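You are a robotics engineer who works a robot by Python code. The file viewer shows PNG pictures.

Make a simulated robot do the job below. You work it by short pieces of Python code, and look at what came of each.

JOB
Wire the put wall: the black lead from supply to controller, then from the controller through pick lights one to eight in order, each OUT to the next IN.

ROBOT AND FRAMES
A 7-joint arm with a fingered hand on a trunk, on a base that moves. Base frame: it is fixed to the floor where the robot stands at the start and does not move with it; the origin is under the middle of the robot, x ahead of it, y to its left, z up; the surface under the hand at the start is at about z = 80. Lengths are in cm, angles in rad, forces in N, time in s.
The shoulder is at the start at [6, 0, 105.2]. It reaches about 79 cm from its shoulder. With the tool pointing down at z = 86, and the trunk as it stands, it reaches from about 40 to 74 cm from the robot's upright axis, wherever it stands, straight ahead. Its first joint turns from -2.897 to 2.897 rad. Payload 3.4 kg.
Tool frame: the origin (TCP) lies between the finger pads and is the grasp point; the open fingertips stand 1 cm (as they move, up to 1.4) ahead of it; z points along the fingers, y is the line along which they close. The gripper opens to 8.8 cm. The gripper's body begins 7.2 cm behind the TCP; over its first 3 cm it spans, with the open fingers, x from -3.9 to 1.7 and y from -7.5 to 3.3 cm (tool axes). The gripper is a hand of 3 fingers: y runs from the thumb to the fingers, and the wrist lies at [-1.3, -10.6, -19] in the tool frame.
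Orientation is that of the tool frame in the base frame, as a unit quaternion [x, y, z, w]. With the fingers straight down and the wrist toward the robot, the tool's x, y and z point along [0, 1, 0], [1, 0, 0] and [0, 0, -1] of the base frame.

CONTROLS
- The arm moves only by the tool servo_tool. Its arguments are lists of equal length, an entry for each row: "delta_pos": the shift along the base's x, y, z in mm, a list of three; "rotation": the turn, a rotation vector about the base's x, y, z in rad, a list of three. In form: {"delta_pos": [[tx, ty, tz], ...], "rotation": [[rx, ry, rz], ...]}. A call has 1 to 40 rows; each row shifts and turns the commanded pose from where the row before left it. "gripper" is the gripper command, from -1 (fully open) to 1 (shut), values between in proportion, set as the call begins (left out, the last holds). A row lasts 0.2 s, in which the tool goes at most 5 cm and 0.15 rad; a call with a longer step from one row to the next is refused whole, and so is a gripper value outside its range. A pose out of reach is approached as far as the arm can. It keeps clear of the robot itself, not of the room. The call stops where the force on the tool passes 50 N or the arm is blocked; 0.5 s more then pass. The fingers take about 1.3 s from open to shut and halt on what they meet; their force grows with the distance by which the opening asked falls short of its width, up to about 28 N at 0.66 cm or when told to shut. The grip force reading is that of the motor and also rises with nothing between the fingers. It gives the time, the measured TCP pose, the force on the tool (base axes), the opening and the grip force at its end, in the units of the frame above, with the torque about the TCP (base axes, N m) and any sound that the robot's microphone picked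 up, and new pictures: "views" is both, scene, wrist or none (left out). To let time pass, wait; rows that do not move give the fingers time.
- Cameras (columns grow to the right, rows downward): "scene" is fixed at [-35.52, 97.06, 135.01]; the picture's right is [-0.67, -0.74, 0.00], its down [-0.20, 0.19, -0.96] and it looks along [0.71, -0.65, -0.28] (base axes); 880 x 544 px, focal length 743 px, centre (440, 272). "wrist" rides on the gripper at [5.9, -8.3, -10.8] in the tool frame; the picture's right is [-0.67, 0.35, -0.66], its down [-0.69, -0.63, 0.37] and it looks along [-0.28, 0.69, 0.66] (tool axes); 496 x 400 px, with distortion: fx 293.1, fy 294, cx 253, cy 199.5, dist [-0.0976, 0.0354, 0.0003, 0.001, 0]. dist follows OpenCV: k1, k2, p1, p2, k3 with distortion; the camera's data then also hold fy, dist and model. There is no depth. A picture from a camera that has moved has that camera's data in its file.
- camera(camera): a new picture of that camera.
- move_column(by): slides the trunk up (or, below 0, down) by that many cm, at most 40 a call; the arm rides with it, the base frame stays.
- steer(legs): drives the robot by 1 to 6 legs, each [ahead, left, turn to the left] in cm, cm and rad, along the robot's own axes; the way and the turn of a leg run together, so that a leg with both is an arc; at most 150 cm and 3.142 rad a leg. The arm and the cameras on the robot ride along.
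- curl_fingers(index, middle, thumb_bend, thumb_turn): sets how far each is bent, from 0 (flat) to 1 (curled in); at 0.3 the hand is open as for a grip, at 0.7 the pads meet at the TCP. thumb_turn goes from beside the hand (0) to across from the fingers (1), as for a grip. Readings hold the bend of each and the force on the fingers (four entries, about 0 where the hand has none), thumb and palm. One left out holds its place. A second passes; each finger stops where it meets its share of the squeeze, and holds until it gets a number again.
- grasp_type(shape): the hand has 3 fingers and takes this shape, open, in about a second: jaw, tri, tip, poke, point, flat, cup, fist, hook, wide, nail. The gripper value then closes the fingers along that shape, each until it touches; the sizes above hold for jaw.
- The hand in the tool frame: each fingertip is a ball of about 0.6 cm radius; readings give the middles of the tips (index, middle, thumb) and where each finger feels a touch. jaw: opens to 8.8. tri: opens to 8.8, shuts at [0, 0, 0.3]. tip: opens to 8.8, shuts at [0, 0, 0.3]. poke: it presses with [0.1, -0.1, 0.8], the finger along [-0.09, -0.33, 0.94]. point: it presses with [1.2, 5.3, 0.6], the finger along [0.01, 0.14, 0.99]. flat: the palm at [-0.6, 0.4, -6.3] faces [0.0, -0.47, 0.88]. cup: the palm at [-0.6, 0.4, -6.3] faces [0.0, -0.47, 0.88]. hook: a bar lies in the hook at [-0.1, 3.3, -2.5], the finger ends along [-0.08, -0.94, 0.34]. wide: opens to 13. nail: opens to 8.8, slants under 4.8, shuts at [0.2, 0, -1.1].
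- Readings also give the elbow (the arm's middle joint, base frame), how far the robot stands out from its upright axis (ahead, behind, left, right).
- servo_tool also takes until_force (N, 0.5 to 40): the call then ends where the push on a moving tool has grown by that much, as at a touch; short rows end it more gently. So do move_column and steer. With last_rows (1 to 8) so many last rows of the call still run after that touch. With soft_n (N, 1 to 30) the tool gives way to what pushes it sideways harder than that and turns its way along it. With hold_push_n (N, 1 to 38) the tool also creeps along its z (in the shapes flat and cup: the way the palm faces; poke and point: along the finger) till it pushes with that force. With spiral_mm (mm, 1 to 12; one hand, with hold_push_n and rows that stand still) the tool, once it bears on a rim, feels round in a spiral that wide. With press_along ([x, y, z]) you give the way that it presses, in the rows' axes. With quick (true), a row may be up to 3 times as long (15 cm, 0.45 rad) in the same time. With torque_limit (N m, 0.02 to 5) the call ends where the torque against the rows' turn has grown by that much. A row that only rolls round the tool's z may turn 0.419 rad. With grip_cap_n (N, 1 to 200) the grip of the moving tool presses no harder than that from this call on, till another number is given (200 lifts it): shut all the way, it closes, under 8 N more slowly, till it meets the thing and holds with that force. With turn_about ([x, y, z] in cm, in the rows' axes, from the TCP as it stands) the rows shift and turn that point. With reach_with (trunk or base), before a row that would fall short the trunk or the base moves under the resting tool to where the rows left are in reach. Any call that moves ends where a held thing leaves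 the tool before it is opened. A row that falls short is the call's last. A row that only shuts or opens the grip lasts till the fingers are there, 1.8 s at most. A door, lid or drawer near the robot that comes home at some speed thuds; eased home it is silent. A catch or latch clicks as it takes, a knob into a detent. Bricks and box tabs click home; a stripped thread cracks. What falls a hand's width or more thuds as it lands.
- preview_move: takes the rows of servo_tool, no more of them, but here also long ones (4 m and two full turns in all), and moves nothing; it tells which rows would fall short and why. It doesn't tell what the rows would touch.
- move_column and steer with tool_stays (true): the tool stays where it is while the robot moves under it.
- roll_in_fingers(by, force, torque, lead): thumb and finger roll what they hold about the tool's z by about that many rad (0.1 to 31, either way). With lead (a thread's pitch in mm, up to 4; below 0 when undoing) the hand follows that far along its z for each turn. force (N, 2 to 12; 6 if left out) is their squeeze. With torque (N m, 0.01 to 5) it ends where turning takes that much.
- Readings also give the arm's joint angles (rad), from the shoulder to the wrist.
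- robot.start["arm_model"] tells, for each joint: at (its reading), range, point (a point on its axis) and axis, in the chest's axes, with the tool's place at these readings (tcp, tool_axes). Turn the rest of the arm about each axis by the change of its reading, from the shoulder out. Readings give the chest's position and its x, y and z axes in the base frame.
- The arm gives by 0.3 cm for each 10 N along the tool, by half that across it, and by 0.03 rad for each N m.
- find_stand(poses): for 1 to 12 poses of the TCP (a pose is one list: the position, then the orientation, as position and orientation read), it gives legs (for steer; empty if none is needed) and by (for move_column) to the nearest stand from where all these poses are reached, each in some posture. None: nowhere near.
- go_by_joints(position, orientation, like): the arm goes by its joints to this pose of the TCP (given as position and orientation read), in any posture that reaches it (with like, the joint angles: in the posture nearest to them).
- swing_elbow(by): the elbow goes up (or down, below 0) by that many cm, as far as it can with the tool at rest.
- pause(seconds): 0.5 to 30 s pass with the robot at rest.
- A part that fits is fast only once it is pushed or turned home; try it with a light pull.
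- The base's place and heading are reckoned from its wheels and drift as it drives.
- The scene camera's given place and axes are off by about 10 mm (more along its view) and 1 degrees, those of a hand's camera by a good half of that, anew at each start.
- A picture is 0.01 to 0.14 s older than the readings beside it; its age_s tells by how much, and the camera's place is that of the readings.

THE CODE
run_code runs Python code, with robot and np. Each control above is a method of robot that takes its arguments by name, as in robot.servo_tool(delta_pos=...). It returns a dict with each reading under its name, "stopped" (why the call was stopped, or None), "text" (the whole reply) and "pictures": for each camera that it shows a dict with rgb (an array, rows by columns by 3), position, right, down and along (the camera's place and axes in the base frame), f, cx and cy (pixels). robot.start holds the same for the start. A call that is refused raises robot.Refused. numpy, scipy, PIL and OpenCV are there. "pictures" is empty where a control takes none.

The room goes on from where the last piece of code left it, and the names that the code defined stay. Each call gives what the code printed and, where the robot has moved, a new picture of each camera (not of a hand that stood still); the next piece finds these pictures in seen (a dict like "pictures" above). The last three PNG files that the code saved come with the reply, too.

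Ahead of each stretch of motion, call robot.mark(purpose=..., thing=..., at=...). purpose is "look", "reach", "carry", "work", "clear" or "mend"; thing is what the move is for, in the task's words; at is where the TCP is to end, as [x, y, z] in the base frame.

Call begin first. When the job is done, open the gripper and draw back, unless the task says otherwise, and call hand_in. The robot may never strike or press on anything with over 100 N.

Request:
begin()

```text
The code runs in /workdir/runs/start0.
t: 0.0
position: [37.17, -15.81, 126.1]
orientation: [0.707, 0.707, -0.001, 0.0]
contact_force: [0.4, 1.1, 0.1]
moment: [-0.03, 0.02, 0.02]
opening: 8.76
finger_force: 0.0
shape: jaw
bend: [0.3, 0.3, 0.3, 0.97]
finger forces: [0.0, 0.1, 0.0, 0.0, 0.0, 0.0]
fingertips: [[0.48, 4.85, 0.16], [-0.92, 5.0, 0.29], [0.05, -5.05, 0.13]]
joint angles: [0.009, -0.218, -0.529, 1.41, 0.218, 1.365, -0.543]
elbow: [2.87, -1.66, 131.68]
trunk travel left (down, up): [-52.5, 6.5]
robot x, y, heading: [0.15, 0.18, 0.0]
stands out: [43.6, 24.5, 23.7, 23.6]
chest position: [-0.04, -0.01, 105.19]
chest axes: [[1.0, 0.0, 0.0007], [0.0, 1.0, -0.0003], [-0.0007, 0.0003, 1.0]]
at 0 s; pictures: scene, wrist
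```

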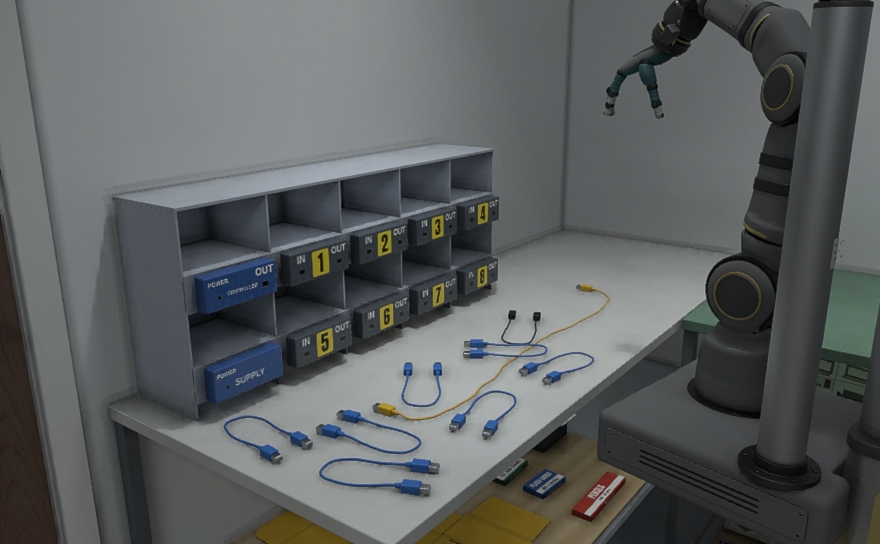

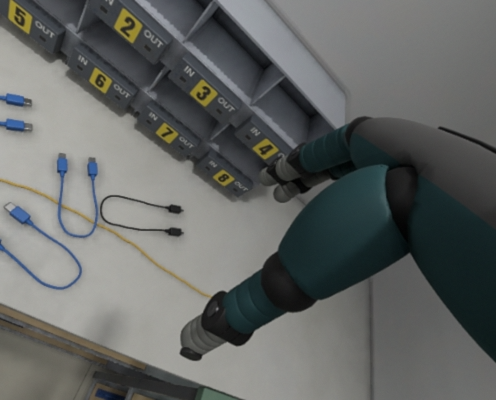

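```python
import numpy as np, cv2, os, json
from PIL import Image
S=robot.start
print({k:v for k,v in S.items() if k not in('pictures','text')})
for k,p in S['pictures'].items():
    print(k,{a:b for a,b in p.items() if a!='rgb'})
def crop(p,box,s,name):
    im=Image.fromarray(p['rgb'] if isinstance(p,dict) else p).crop(box)
    im=im.resize((int(im.width*s),int(im.height*s)),Image.BICUBIC); im.save(name)
sc=S['pictures']['scene']
crop(sc,(170,180,520,430),4,'a.png')
crop(sc,(200,270,630,520),3.5,'b.png')
crop(S['pictures']['wrist'],(0,0,330,320),4,'c.png')
print(os.listdir('.'))
```

```text
{'stopped': None, 't': 0.0, 'position': [37.17, -15.81, 126.1], 'orientation': [0.707, 0.707, -0.001, 0.0], 'contact_force': [0.4, 1.1, 0.1], 'moment': [-0.03, 0.02, 0.02], 'opening': 8.76, 'finger_force': 0.0, 'shape': 'jaw', 'bend': [0.3, 0.3, 0.3, 0.97], 'finger forces': [0.0, 0.1, 0.0, 0.0, 0.0, 0.0], 'fingertips': [[0.48, 4.85, 0.16], [-0.92, 5.0, 0.29], [0.05, -5.05, 0.13]], 'joint angles': [0.009, -0.218, -0.529, 1.41, 0.218, 1.365, -0.543], 'elbow': [2.87, -1.66, 131.68], 'trunk travel left (down, up)': [-52.5, 6.5], 'robot x, y, heading': [0.15, 0.18, 0.0], 'stands out': [43.6, 24.5, 23.7, 23.6], 'chest position': [-0.04, -0.01, 105.19], 'chest axes': [[1.0, 0.0, 0.0007], [0.0, 1.0, -0.0003], [-0.0007, 0.0003, 1.0]], 'arm_model': {'at': [0.00908, -0.21852, -0.52849, 1.4097, 0.21904, 1.36467, -0.54262], 'range': [[-2.86234, 2.86234], [-1.46608, 2.05949], [-2.56563, 2.56563], [0.03491, 2.56563], [-2.86234, 2.86234], [-2.00713, 2.00713], [-3.00197, 3.00197]], 'point': [[6.06, -0.03, -15.32], [6.07, -0.03, 0.03], [4.38, -0.02, 7.66], [3.32, -1.74, 26.09], [10.01, -6.47, 32.68], [26.76, -17.14, 39.87], [30.97, -17.14, 34.28]], 'axis': [[-0.0007, 0.0003, -1.0], [0.0091, 1.0, 0.0003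], [-0.2161, 0.0017, 0.9764], [0.5, 0.8591, 0.1092], [0.7931, -0.5049, 0.3407], [0.4125, 0.8568, 0.3095], [0.601, -0.0007, -0.7993]], 'slides': [False, False, False, False, False, False, False], 'tcp': [37.33, -15.89, 20.88], 'tool_axes': [[-0.0002, 1.0, -0.001], [1.0, 0.0002, -0.001], [-0.001, -0.001, -1.0]]}}
scene {'position': array([-35.52,  97.06, 135.01]), 'right': array([-0.6728, -0.7399,  0.    ]), 'down': array([-0.2044,  0.1858, -0.9611]), 'along': array([ 0.7111, -0.6466, -0.2762]), 'f': 742.9, 'cx': 440.0, 'cy': 272.0, 'age_s': 0.095}
wrist {'position': array([ 28.83,  -9.95, 136.83]), 'right': array([ 0.3484, -0.6689,  0.6566]), 'down': array([-0.6288, -0.6863, -0.3656]), 'along': array([ 0.6952, -0.2856, -0.6596]), 'f': 293.1, 'cx': 253.0, 'cy': 199.5, 'fy': 294.0, 'dist': array([-0.0976,  0.0354,  0.0003,  0.001 ,  0.    ]), 'model': 'radial', 'age_s': 0.082}
['now.json', '.link', '.new', 'a.png', '.mark', 'c.png', '.shown', 'printed.txt', 'pics', 'b.png']
at 0 s; pictures: a.png, b.png, c.png
```

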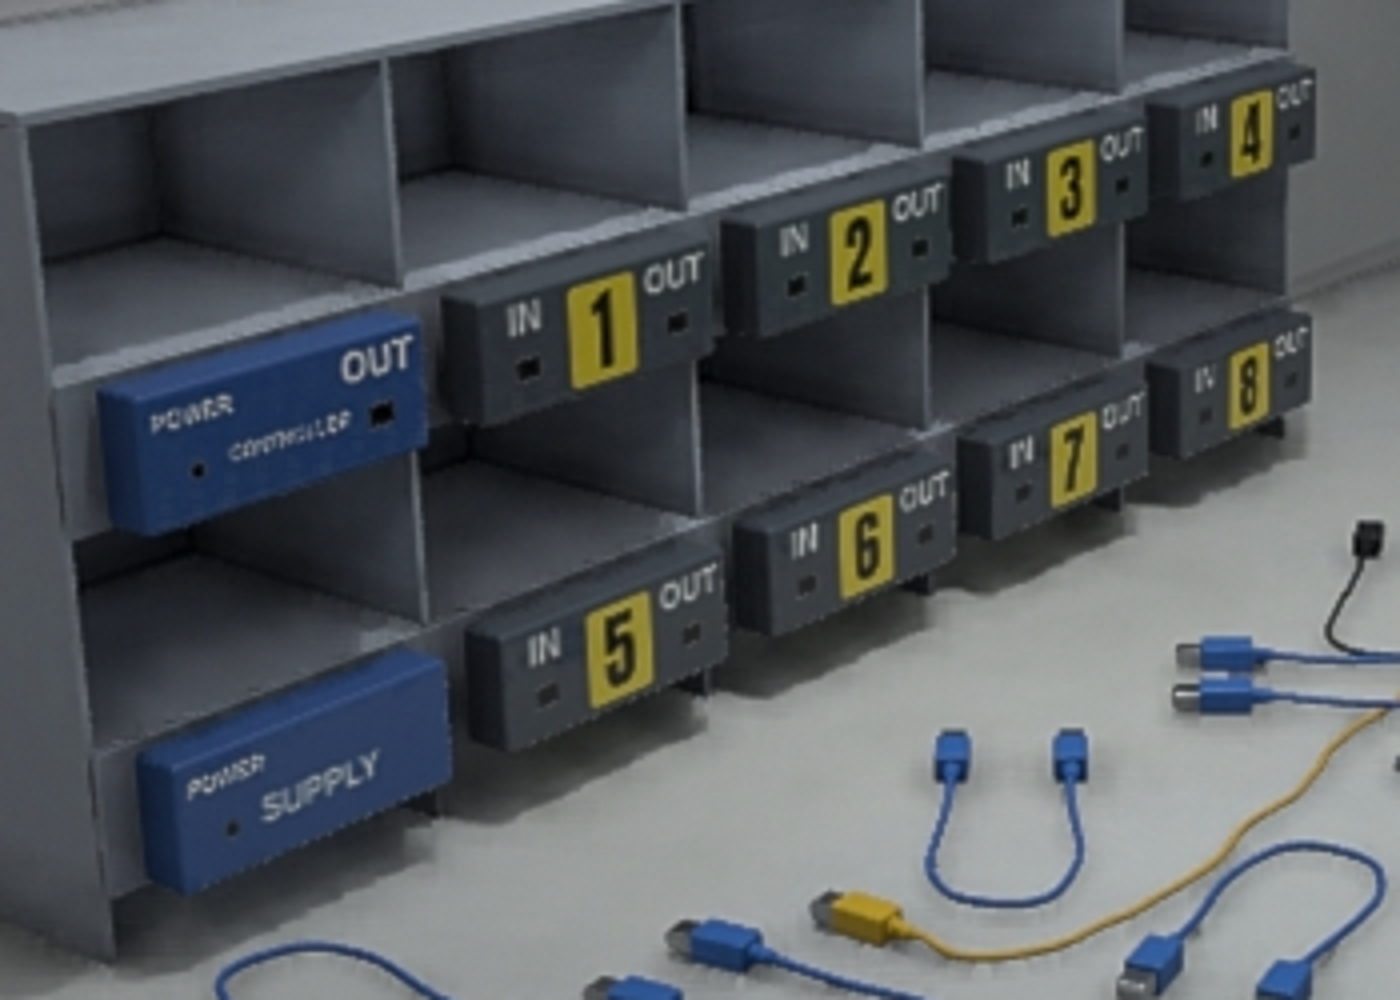

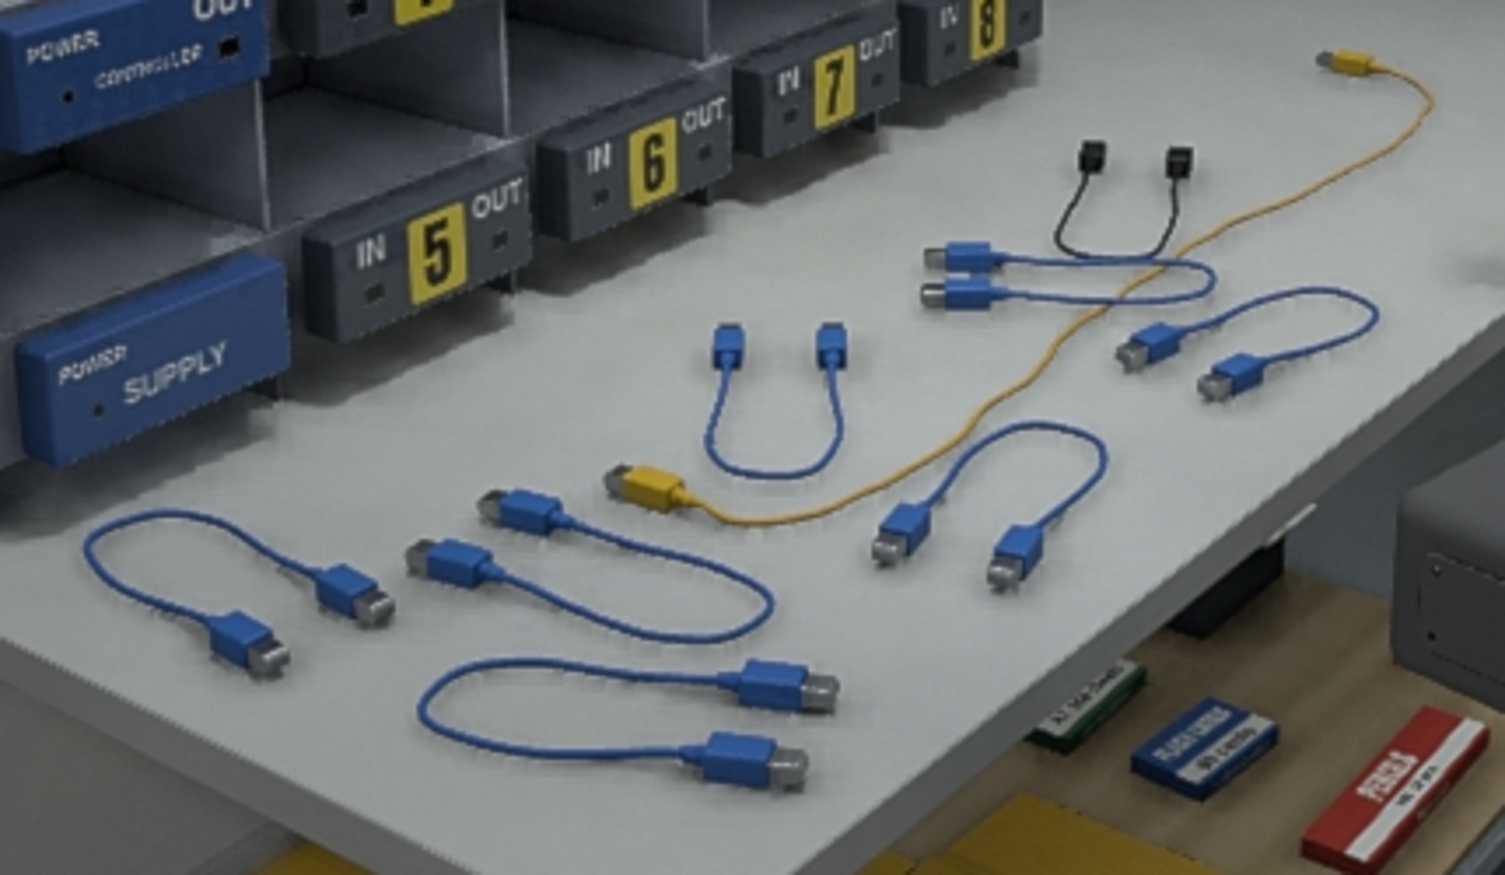

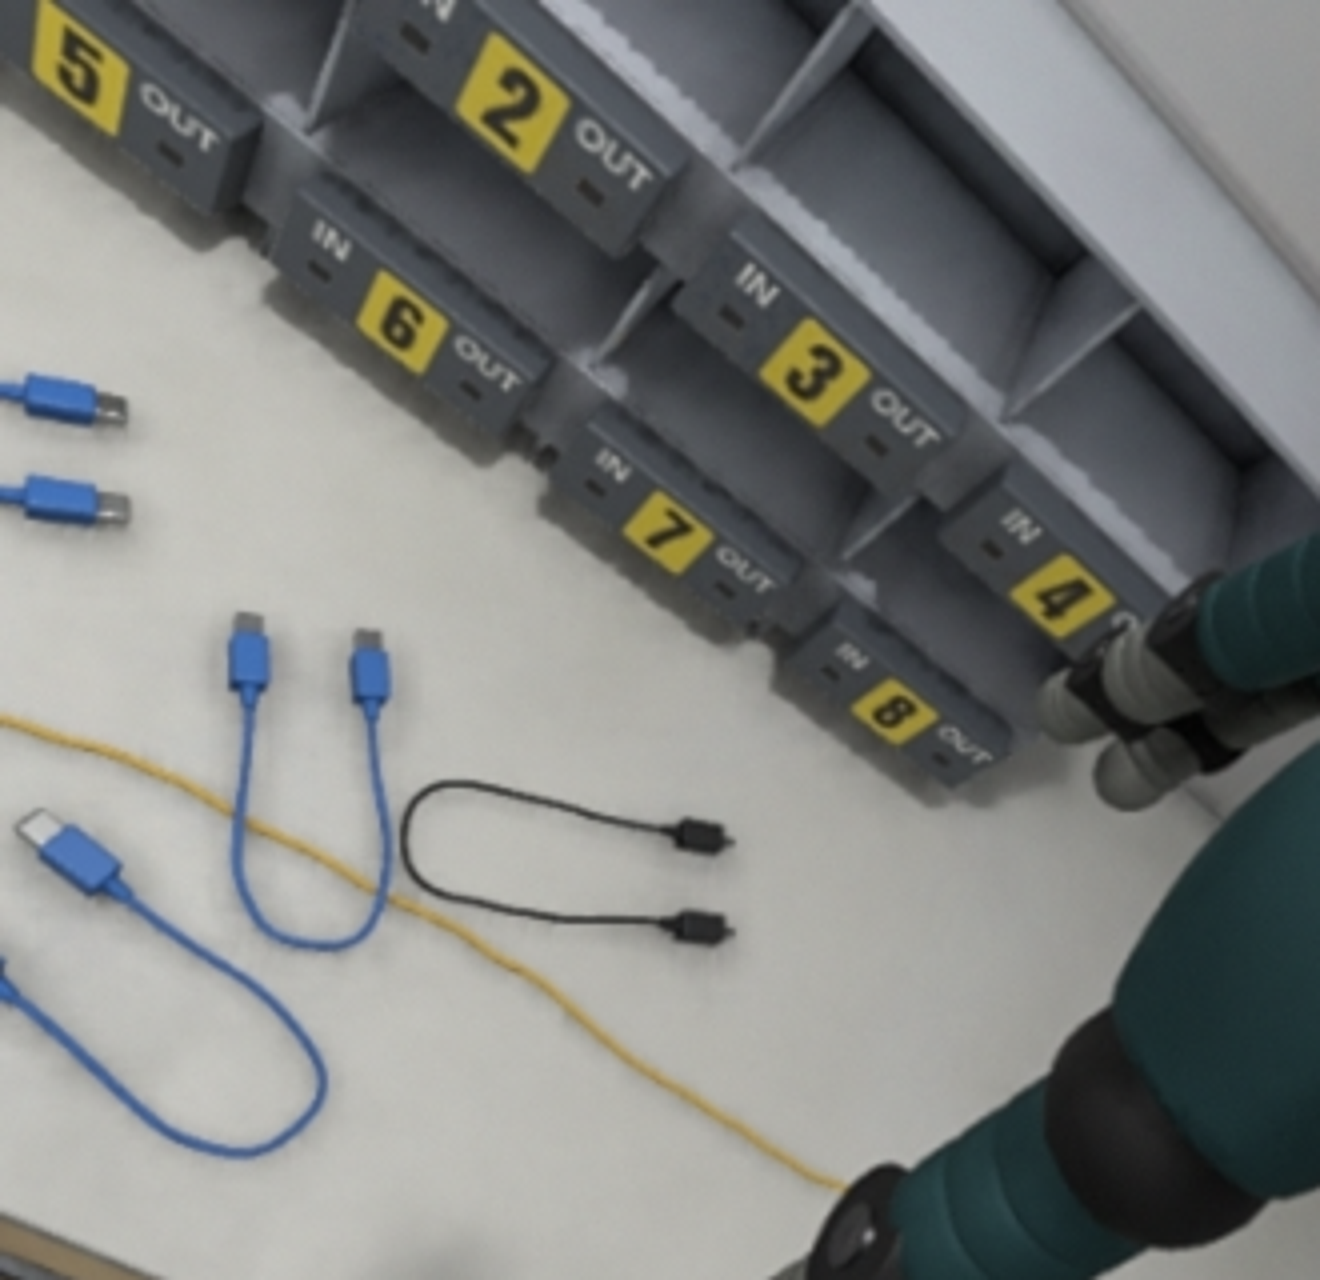

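```python
from scipy.spatial.transform import Rotation as Rot
from scipy.optimize import least_squares
def snap(cam,n=6):
    ps=[robot.camera(camera=cam)['pictures'][cam] for i in range(n)]
    p=dict(ps[-1]); p['f32']=np.mean([q['rgb'].astype(np.float32) for q in ps],0); p['rgb']=np.clip(p['f32']+.5,0,255).astype(np.uint8)
    return p
def Kd(p):
    K=np.array([[p['f'],0,p['cx']],[0,p.get('fy',p['f']),p['cy']],[0,0,1.]])
    return K,np.array(p.get('dist',np.zeros(5)),float)
def Rc(p):
    M=np.array([p['right'],p['down'],p['along']],float).T
    u,s,vt=np.linalg.svd(M); return u@vt
def ray(p,uv):
    K,d=Kd(p)
    x=cv2.undistortPointsIter(np.array(uv,float).reshape(-1,1,2),K,d,None,None,(3,50,1e-9)).reshape(-1,2)
    v=np.c_[x,np.ones(len(x))]@Rc(p).T
    v/=np.linalg.norm(v,axis=1)[:,None]
    return v[0] if np.ndim(uv)==1 else v
def proj(p,X):
    K,d=Kd(p); Xc=(np.array(X,float).reshape(-1,3)-p['position'])@Rc(p)
    u=cv2.projectPoints(Xc,np.zeros(3),np.zeros(3),K,d)[0].reshape(-1,2)
    return u[0] if np.ndim(X)==1 else u
def onz(p,uv,z):
    v=ray(p,uv); return p['position']+v*((z-p['position'][2])/v[...,2])[...,None] if np.ndim(uv)>1 else p['position']+v*(z-p['position'][2])/v[2]
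def tri(obs):
    A=np.zeros((3,3));b=np.zeros(3)
    for p,uv in obs:
        v=ray(p,uv);M=np.eye(3)-np.outer(v,v);A+=M;b+=M@p['position']
    X=np.linalg.solve(A,b)
    return X,[np.round(proj(p,X)-uv,1) for p,uv in obs]
np.set_printoptions(precision=2,suppress=True,linewidth=160)
sc0=snap('scene',16); w0=snap('wrist',16)
def a2s(u,v): return np.array([170+(u+.5)/4-.5,180+(v+.5)/4-.5])
def b2s(u,v): return np.array([200+(u+.5)/3.5-.5,270+(v+.5)/3.5-.5])
def c2w(u,v): return np.array([(u+.5)/4-.5,(v+.5)/4-.5])
pairs={'2in':((797,286),(414,39)),'2out':((920,247),(591,192)),'3in':((1019,216),(733,317)),'3out':((1121,186),(876,444)),'4in':((1207,159),(992,549)),
'5out':((691,633),(171,153)),'6in':((807,584),(320,269)),'6out':((926,533),(471,390)),'7in':((1023,492),(595,487)),'7out':((1122,452),(725,588)),'8in':((1206,415),(831,671)),'8out':((1291,379),(940,760))}
for k,(a,c) in pairs.items(): print(k,*tri([(sc0,a2s(*a)),(w0,c2w(*c))]))
for k,(b,c) in {'bl1':((729,345),(60,398)),'bl2':((832,343),(60,500)),'b3':((968,256),(370,675)),'b4':((968,293),(249,660)),'k1':((1092,158),(700,836)),'k2':((1179,163),(700,928)),'b5':((1155,340),(80,858))}.items(): print(k,*tri([(sc0,b2s(*b)),(w0,c2w(*c))]))
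crop(sc0,(210,380,450,510),6,'a.png')
crop(sc0,(390,275,620,450),6,'b.png')
crop(sc0,(190,240,370,410),7,'c.png')
```

```text
2in [ 73.42  16.09 100.32] [array([-0.2, -0.3]), array([-0.1,  0.4])]
2out [ 75.18   7.16 100.37] [array([0., 0.]), array([ 0., -0.])]
3in [ 76.79  -0.81 100.33] [array([0.3, 0.4]), array([ 0.2, -0.5])]
3out [ 78.56  -9.69 100.24] [array([0.5, 0.6]), array([ 0.4, -0.8])]
4in [ 79.97 -17.67 100.28] [array([0.8, 0.9]), array([ 0.6, -1.2])]
5out [71.74 24.01 85.52] [array([-0.5, -0.5]), array([-0.2,  0.6])]
6in [73.25 16.12 85.53] [array([-0.3, -0.3]), array([-0.1,  0.4])]
6out [74.9   7.22 85.51] [array([0.2, 0.2]), array([ 0.1, -0.3])]
7in [76.37 -0.64 85.53] [array([0.4, 0.4]), array([ 0.2, -0.5])]
7out [78.19 -9.52 85.39] [array([0.6, 0.5]), array([ 0.3, -0.7])]
8in [ 79.5  -17.37  85.57] [array([0.8, 0.7]), array([ 0.3, -0.9])]
8out [ 81.13 -26.28  85.51] [array([1.4, 1.1]), array([ 0.5, -1.6])]
bl1 [60.42 17.67 81.15] [array([-0., -0.]), array([-0. ,  0.1])]
bl2 [56.74 13.7  81.21] [array([0.5, 0.3]), array([ 0.2, -0.5])]
b3 [60.87 -0.41 81.06] [array([0.7, 0.4]), array([ 0.2, -0.8])]
b4 [57.09  3.45 81.08] [array([0.4, 0.2]), array([ 0.1, -0.4])]
k1 [ 67.5  -18.18  80.91] [array([1.2, 0.7]), array([ 0.4, -1.3])]
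k2 [ 63.02 -21.31  81.02] [array([1.4, 0.7]), array([ 0.4, -1.5])]
b5 [45.66  1.06 81.23] [array([0.9, 0.4]), array([ 0.3, -1.1])]
at 0 s; pictures: a.png, b.png, c.png
```

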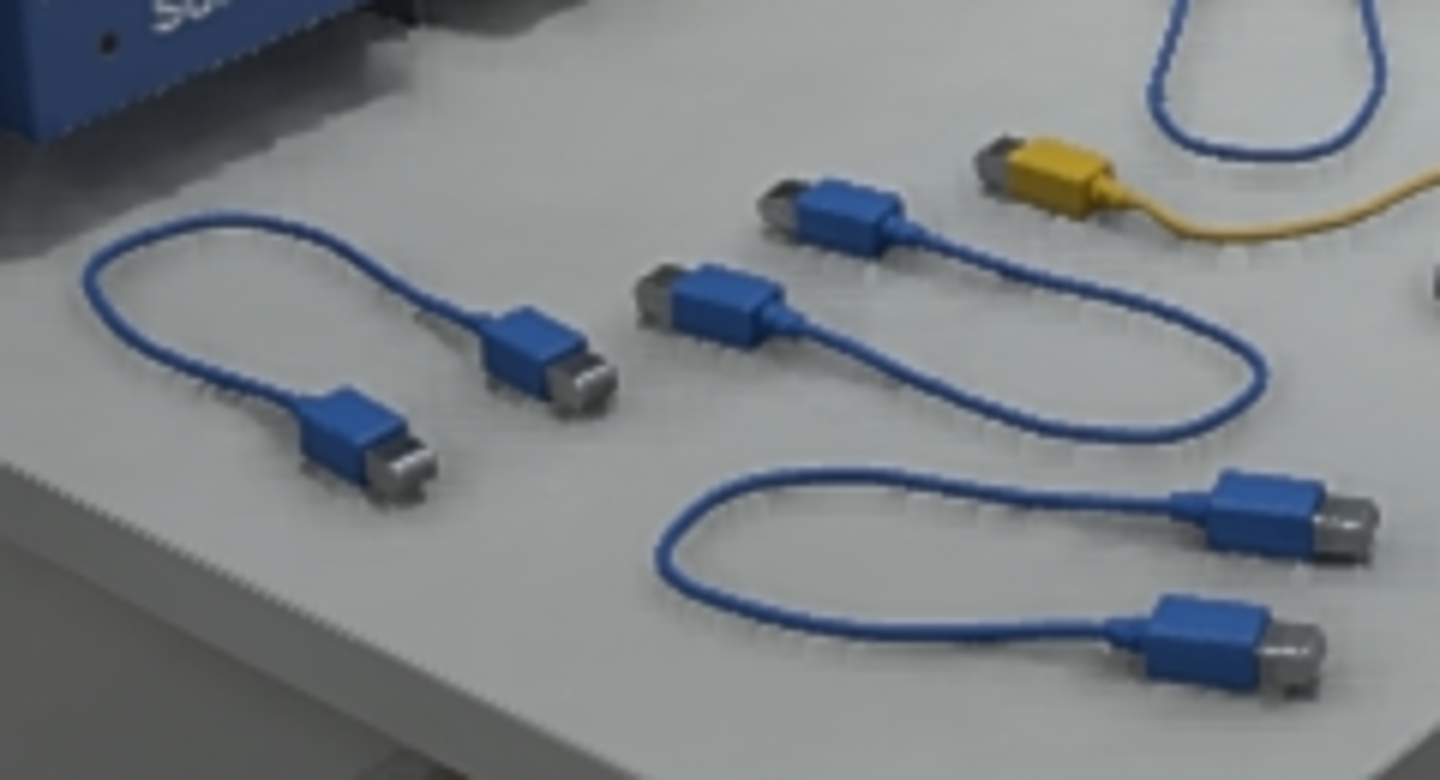

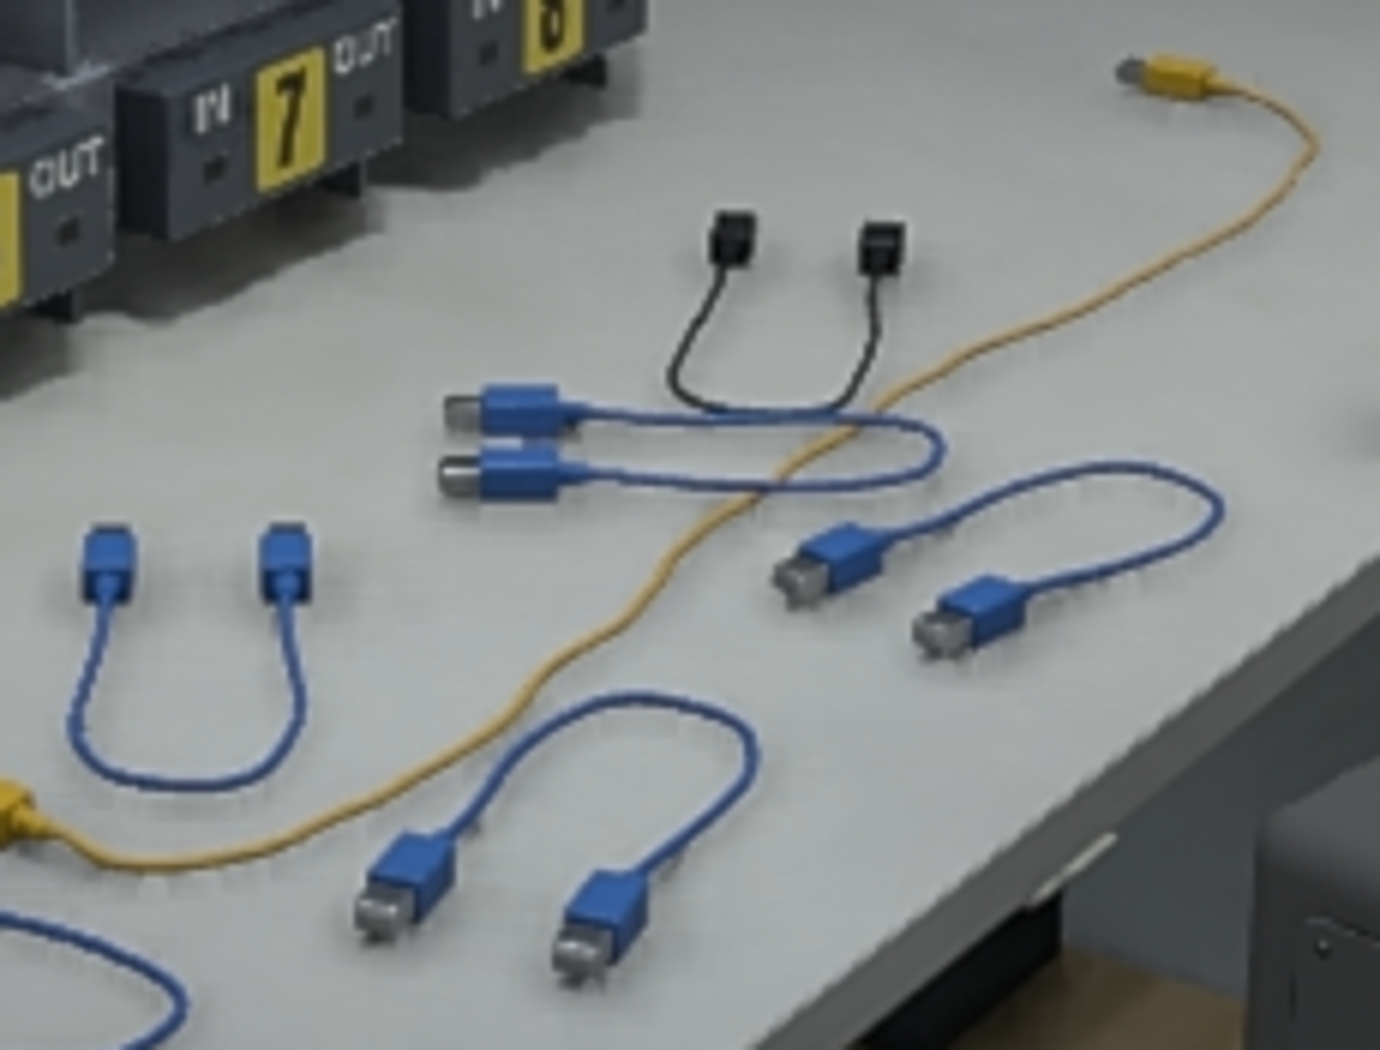

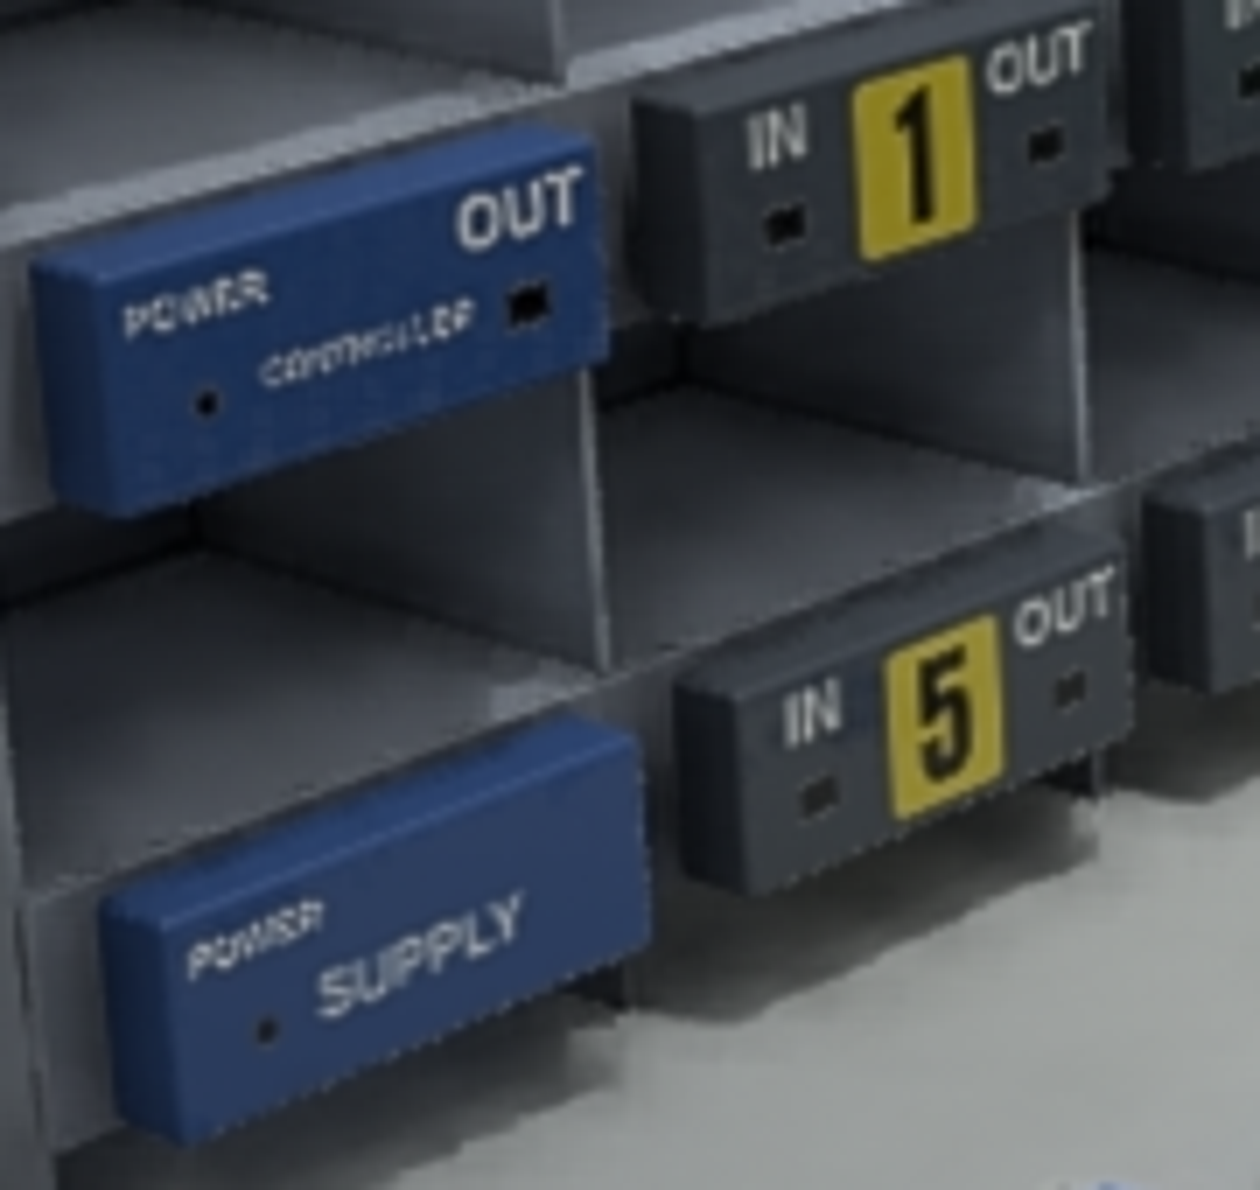

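```python
def topview(p,z,x0,x1,y0,y1,s,name=None,grid=10):
    # image: up = +x, left = +y
    xs=np.arange(x1,x0,-1/s); ys=np.arange(y1,y0,-1/s)
    Y,X=np.meshgrid(ys,xs)
    P=np.c_[X.ravel(),Y.ravel(),np.full(X.size,z)]
    uv=fproj(p,P).reshape(X.shape+(2,)).astype(np.float32)
    im=cv2.remap(p['rgb'],uv[...,0],uv[...,1],cv2.INTER_CUBIC)
    if grid:
        ov=im.copy()
        for x in np.arange(np.ceil(x0/grid)*grid,x1,grid):
            r=int(round((x1-x)*s)); cv2.line(ov,(0,r),(im.shape[1],r),(255,0,0),1); cv2.putText(im,'%g'%x,(2,r-2),0,.5,(255,255,0),1);cv2.putText(ov,'%g'%x,(2,r-2),0,.5,(255,255,0),1)
        for y in np.arange(np.ceil(y0/grid)*grid,y1,grid):
            c=int(round((y1-y)*s)); cv2.line(ov,(c,0),(c,im.shape[0]),(255,0,0),1); cv2.putText(im,'%g'%y,(c+2,12),0,.5,(255,255,0),1);cv2.putText(ov,'%g'%y,(c+2,12),0,.5,(255,255,0),1)
        im=cv2.addWeighted(im,.7,ov,.3,0)
    if name: Image.fromarray(im).save(name)
    return im
def fproj(p,P):
    K,d=Kd(p); Xc=(np.array(P,float)-p['position'])@Rc(p)
    z=np.maximum(Xc[...,2],1e-3); x=Xc[...,0]/z; y=Xc[...,1]/z; r2=np.minimum(x*x+y*y,4)
    k=1+d[0]*r2+d[1]*r2*r2+d[4]*r2**3
    xd=x*k+2*d[2]*x*y+d[3]*(r2+2*x*x); yd=y*k+d[2]*(r2+2*y*y)+2*d[3]*x*y
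    return np.stack([K[0,0]*xd+K[0,2],K[1,1]*yd+K[1,2]],-1)
topview(sc0,81.0,15,90,-55,70,12,'a.png')
for n,uv in {'corner':(111,407),'edge1':(400,544),'edge2':(560,413),'edge3':(680,320),'edgeL':(350,532)}.items(): print(n,onz(sc0,uv,80.3))
crop(sc0,(560,0,880,544),2.5,'b.png')
crop(sc0,(580,0,760,140),7,'c.png')
```

```text
corner [82.41 62.46 80.3 ]
edge1 [23.06 50.14 80.3 ]
edge2 [31.72  9.88 80.3 ]
edge3 [ 42.19 -44.22  80.3 ]
edgeL [28.88 53.13 80.3 ]
at 0 s; pictures: a.png, b.png, c.png
```

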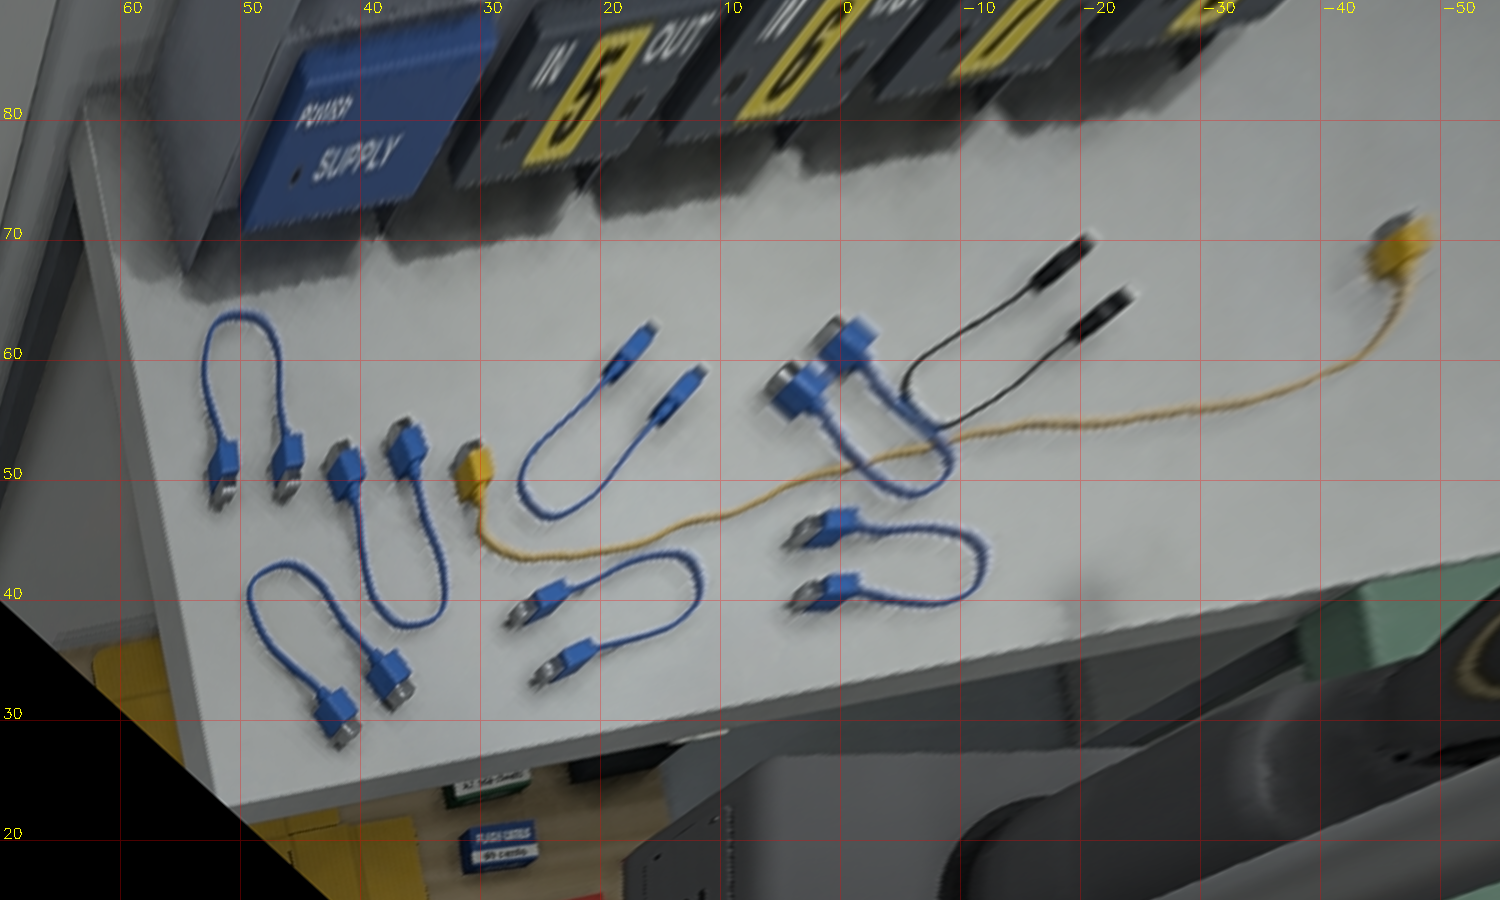

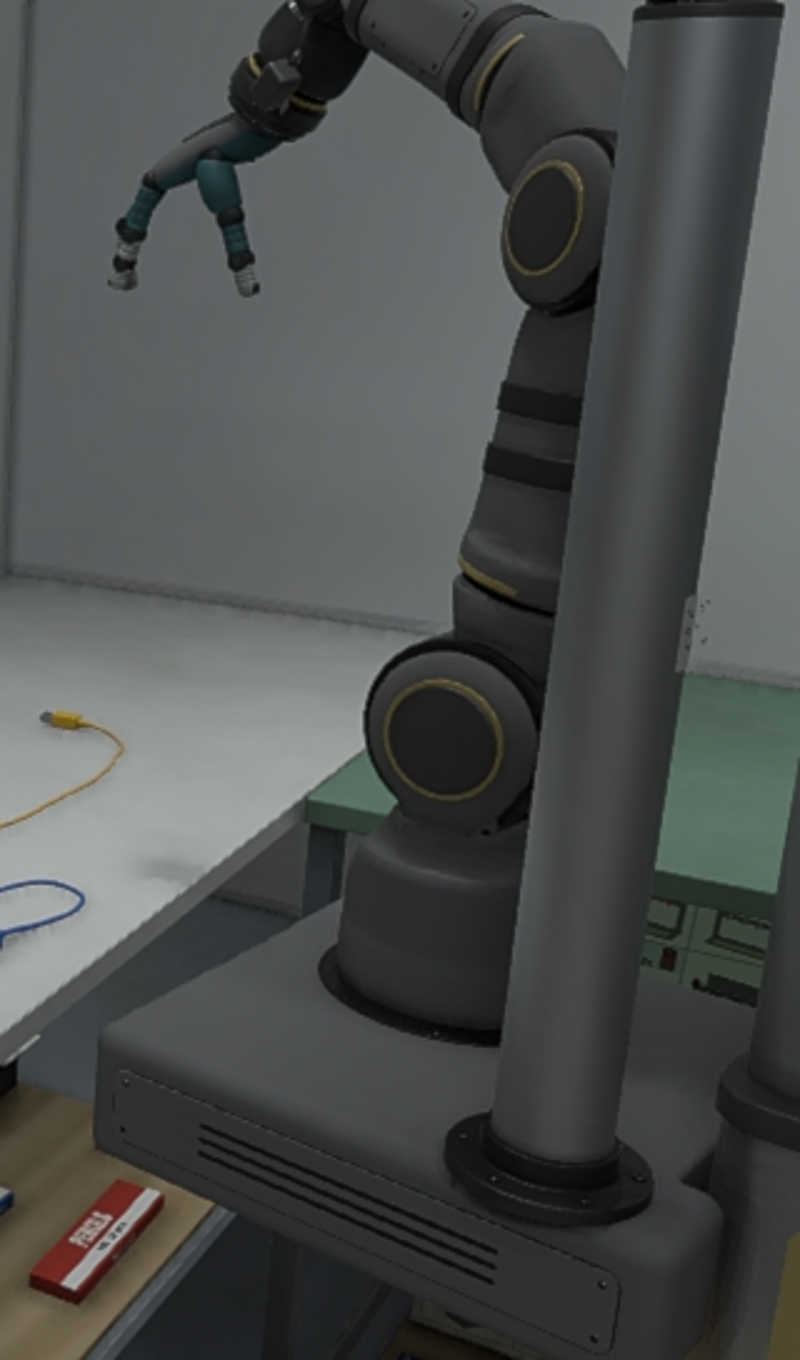

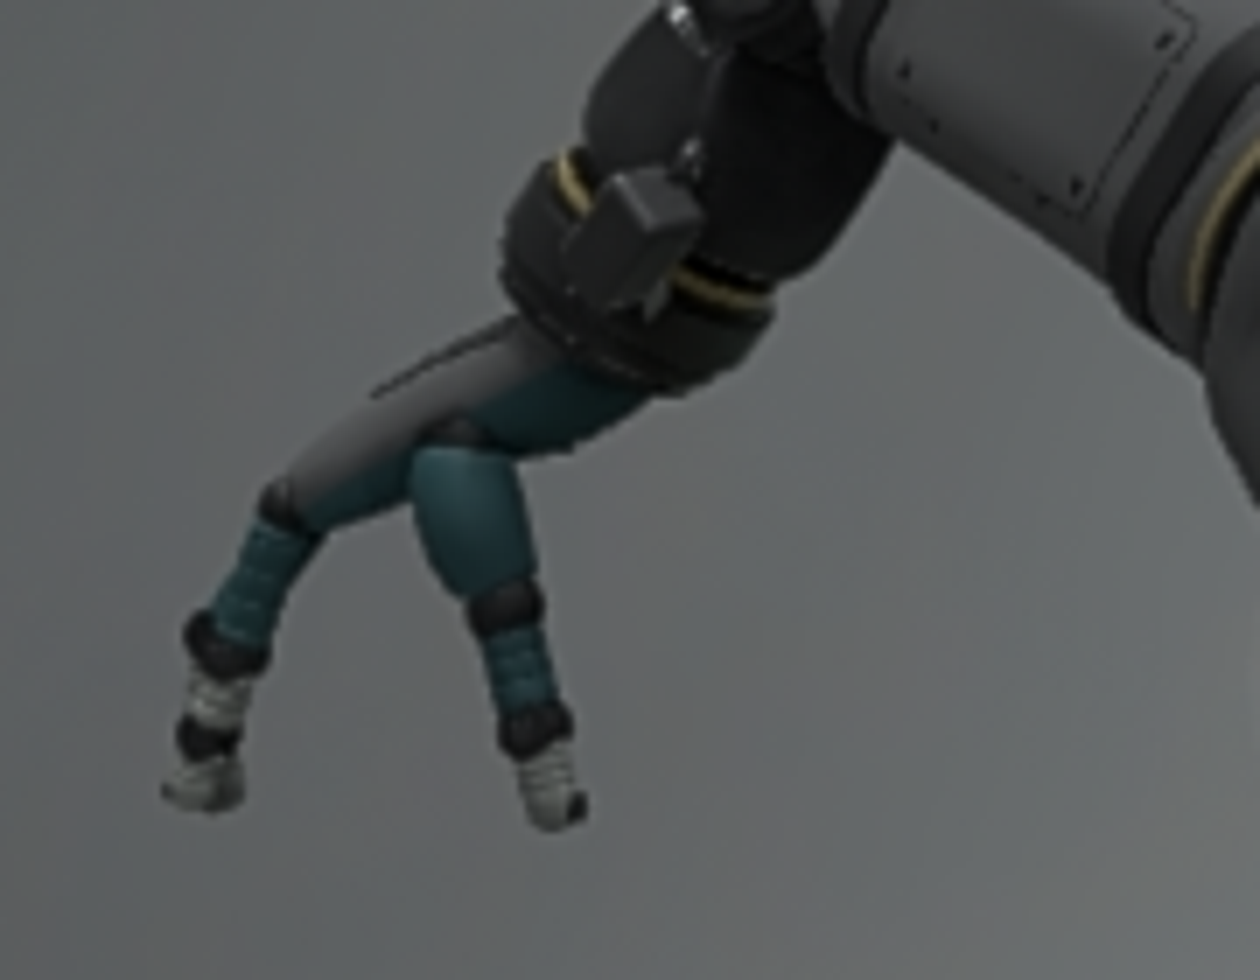

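```python
AM=S['arm_model']; q0=np.array(AM['at']); PT=np.array(AM['point']); AX=np.array(AM['axis']); AX/=np.linalg.norm(AX,axis=1)[:,None]
RNG=np.array(AM['range']); T0p=np.array(AM['tcp']); T0R=np.array(AM['tool_axes']).T
def rod(a,t):
    K=np.array([[0,-a[2],a[1]],[a[2],0,-a[0]],[-a[1],a[0],0]]); return np.eye(3)+np.sin(t)*K+(1-np.cos(t))*K@K
def fk(q,full=False):
    R=np.eye(3);p=np.zeros(3);pts=[];axs=[]
    for i in range(7):
        pts.append(R@PT[i]+p);axs.append(R@AX[i])
        Ri=rod(AX[i],q[i]-q0[i]); p=p+R@(PT[i]-Ri@PT[i]); R=R@Ri
    if full: return R@T0p+p,R@T0R,np.array(pts),np.array(axs)
    return R@T0p+p,R@T0R
def ik(P,R,qi,it=60,lim=True,center=0.0):
    q=np.array(qi,float)
    for k in range(it):
        p,Rr,pts,axs=fk(q,True)
        e=np.r_[(P-p)/30,Rot.from_matrix(R@Rr.T).as_rotvec()]
        J=np.r_[(np.cross(axs,p-pts)/30).T,axs.T]
        Jp=J.T@np.linalg.inv(J@J.T+1e-4*np.eye(6))
        dq=Jp@e
        if center and k<it-10:
            u=(q-RNG.mean(1))/(np.ptp(RNG,axis=1)/2)
            dq+=(np.eye(7)-Jp@J)@(-center*u**5)
        m=np.abs(dq).max()
        if m>.3:dq*=.3/m
        q+=dq
        if lim:q=np.clip(q,RNG[:,0],RNG[:,1])
        if m<1e-5:break
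    p,Rr=fk(q)
    return q,np.linalg.norm(P-p)+30*np.linalg.norm(Rot.from_matrix(R@Rr.T).as_rotvec())
def Rz(a): return rod(np.array([0,0,1.]),a)
D=np.pi/180
def plugR(h,pitch=0,roll=0):
    # columns: forward, left, up
    return Rz(h*D)@rod(np.array([0,1.,0]),pitch*D)@rod(np.array([1.,0,0]),roll*D)
def toolInPlug(th):
    c,s=np.cos(th*D),np.sin(th*D)
    z=np.array([s,0,-c]); y=np.array([0,1.,0]); x=np.cross(y,z)
    return np.c_[x,y,z]
def toolR(h,th=30,pitch=0,roll=0): return plugR(h,pitch,roll)@toolInPlug(th)
p,R,pts,axs=fk(q0,True); print(np.linalg.norm(pts[3]-pts[1]),np.linalg.norm(pts[5]-pts[3]), R.T@(pts[5]-p))
print(toolR(0))
for P in ([66,0,-5],[66,15,-5],[66,-10,-5],[66,0,-20],[66,15,-20]):
    print(P,*ik(np.array(P,float),toolR(0),[0,.5,0,1,0,1,-2],center=.1))
for h in range(90,-300,-30):
    if h==90:q=np.array([0,.5,0,1,0,1,-2.5])
    q,e=ik(np.array([48,0,-24.]),toolR(h),q,center=.1,it=100);print(h,q,round(e,2))
for k,(c) in {'k1 tip':(735,843),'k1 front':(724,840),'k1 back':(676,832),'k2 tip':(737,932),'k2 f':(726,930),'k2 b':(676,926)}.items(): print(k,onz(w0,c2w(*c),81))
topview(w0,81.2,38,76,-28,22,28,'a.png',grid=5)
crop(w0,(90,180,200,250),12,'b.png')
crop(w0,(0,85,110,235),8,'c.png')
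```

```text
26.260430308736375 31.2487119734558 [ -1.27 -10.59 -18.98]
[[-0.87  0.    0.5 ]
 [ 0.    1.    0.  ]
 [-0.5   0.   -0.87]]
[66, 0, -5] [ 0.41  0.86  0.41  0.95  0.49  1.07 -2.1 ] 7.631985202665555e-08
[66, 15, -5] [ 0.12  0.81  0.38  1.03  0.45  0.85 -1.89] 7.435887975272034e-08
[66, -10, -5] [ 0.49  1.07  0.35  0.56  0.48  1.34 -2.16] 3.4396395357982166e-08
[66, 0, -20] [ 0.5   1.12  0.57  1.07  0.37  0.79 -2.28] 5.750268203116823e-08
[66, 15, -20] [ 0.23  1.08  0.56  1.14  0.36  0.56 -2.07] 6.943655025626295e-08
90 [ 0.68  1.56  1.3   0.98 -0.79  1.88 -3.  ] 0.1
60 [ 0.98  1.53  1.31  1.34 -0.67  1.48 -2.59] 0.0
30 [ 1.23  1.46  1.29  1.72 -0.66  1.   -2.19] 0.0
0 [ 1.35  1.27  1.2   2.05 -0.76  0.42 -1.67] 0.0
-30 [ 0.92  0.69  0.76  2.27 -0.51 -0.27 -1.11] 0.0
-60 [ 0.31  0.53  0.38  2.32  0.39 -0.53 -1.18] 0.0
-90 [-0.02  0.58  0.25  2.16  1.25 -0.71 -1.38] 0.0
-120 [ 0.01  0.76  0.39  1.87  1.74 -1.07 -1.45] 0.0
-150 [ 0.08  0.97  0.51  1.51  1.97 -1.44 -1.35] 0.0
-180 [ 0.11  1.17  0.56  1.13  2.17 -1.74 -1.17] 0.0
-210 [ 0.19  1.35  0.71  0.82  2.29 -1.97 -0.88] 0.0
-240 [ 0.36  1.45  0.93  0.74  2.39 -2.01 -0.44] 0.85
-270 [ 0.67  1.54  1.27  0.98  2.38 -1.87  0.12] 0.0
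k1 tip [ 68.41 -20.12  81.  ]
k1 front [ 68.04 -19.51  81.  ]
k1 back [ 66.23 -17.11  81.  ]
k2 tip [ 64.08 -23.27  81.  ]
k2 f [ 63.7  -22.69  81.  ]
k2 b [ 61.79 -20.33  81.  ]
at 0 s; pictures: a.png, b.png, c.png
```

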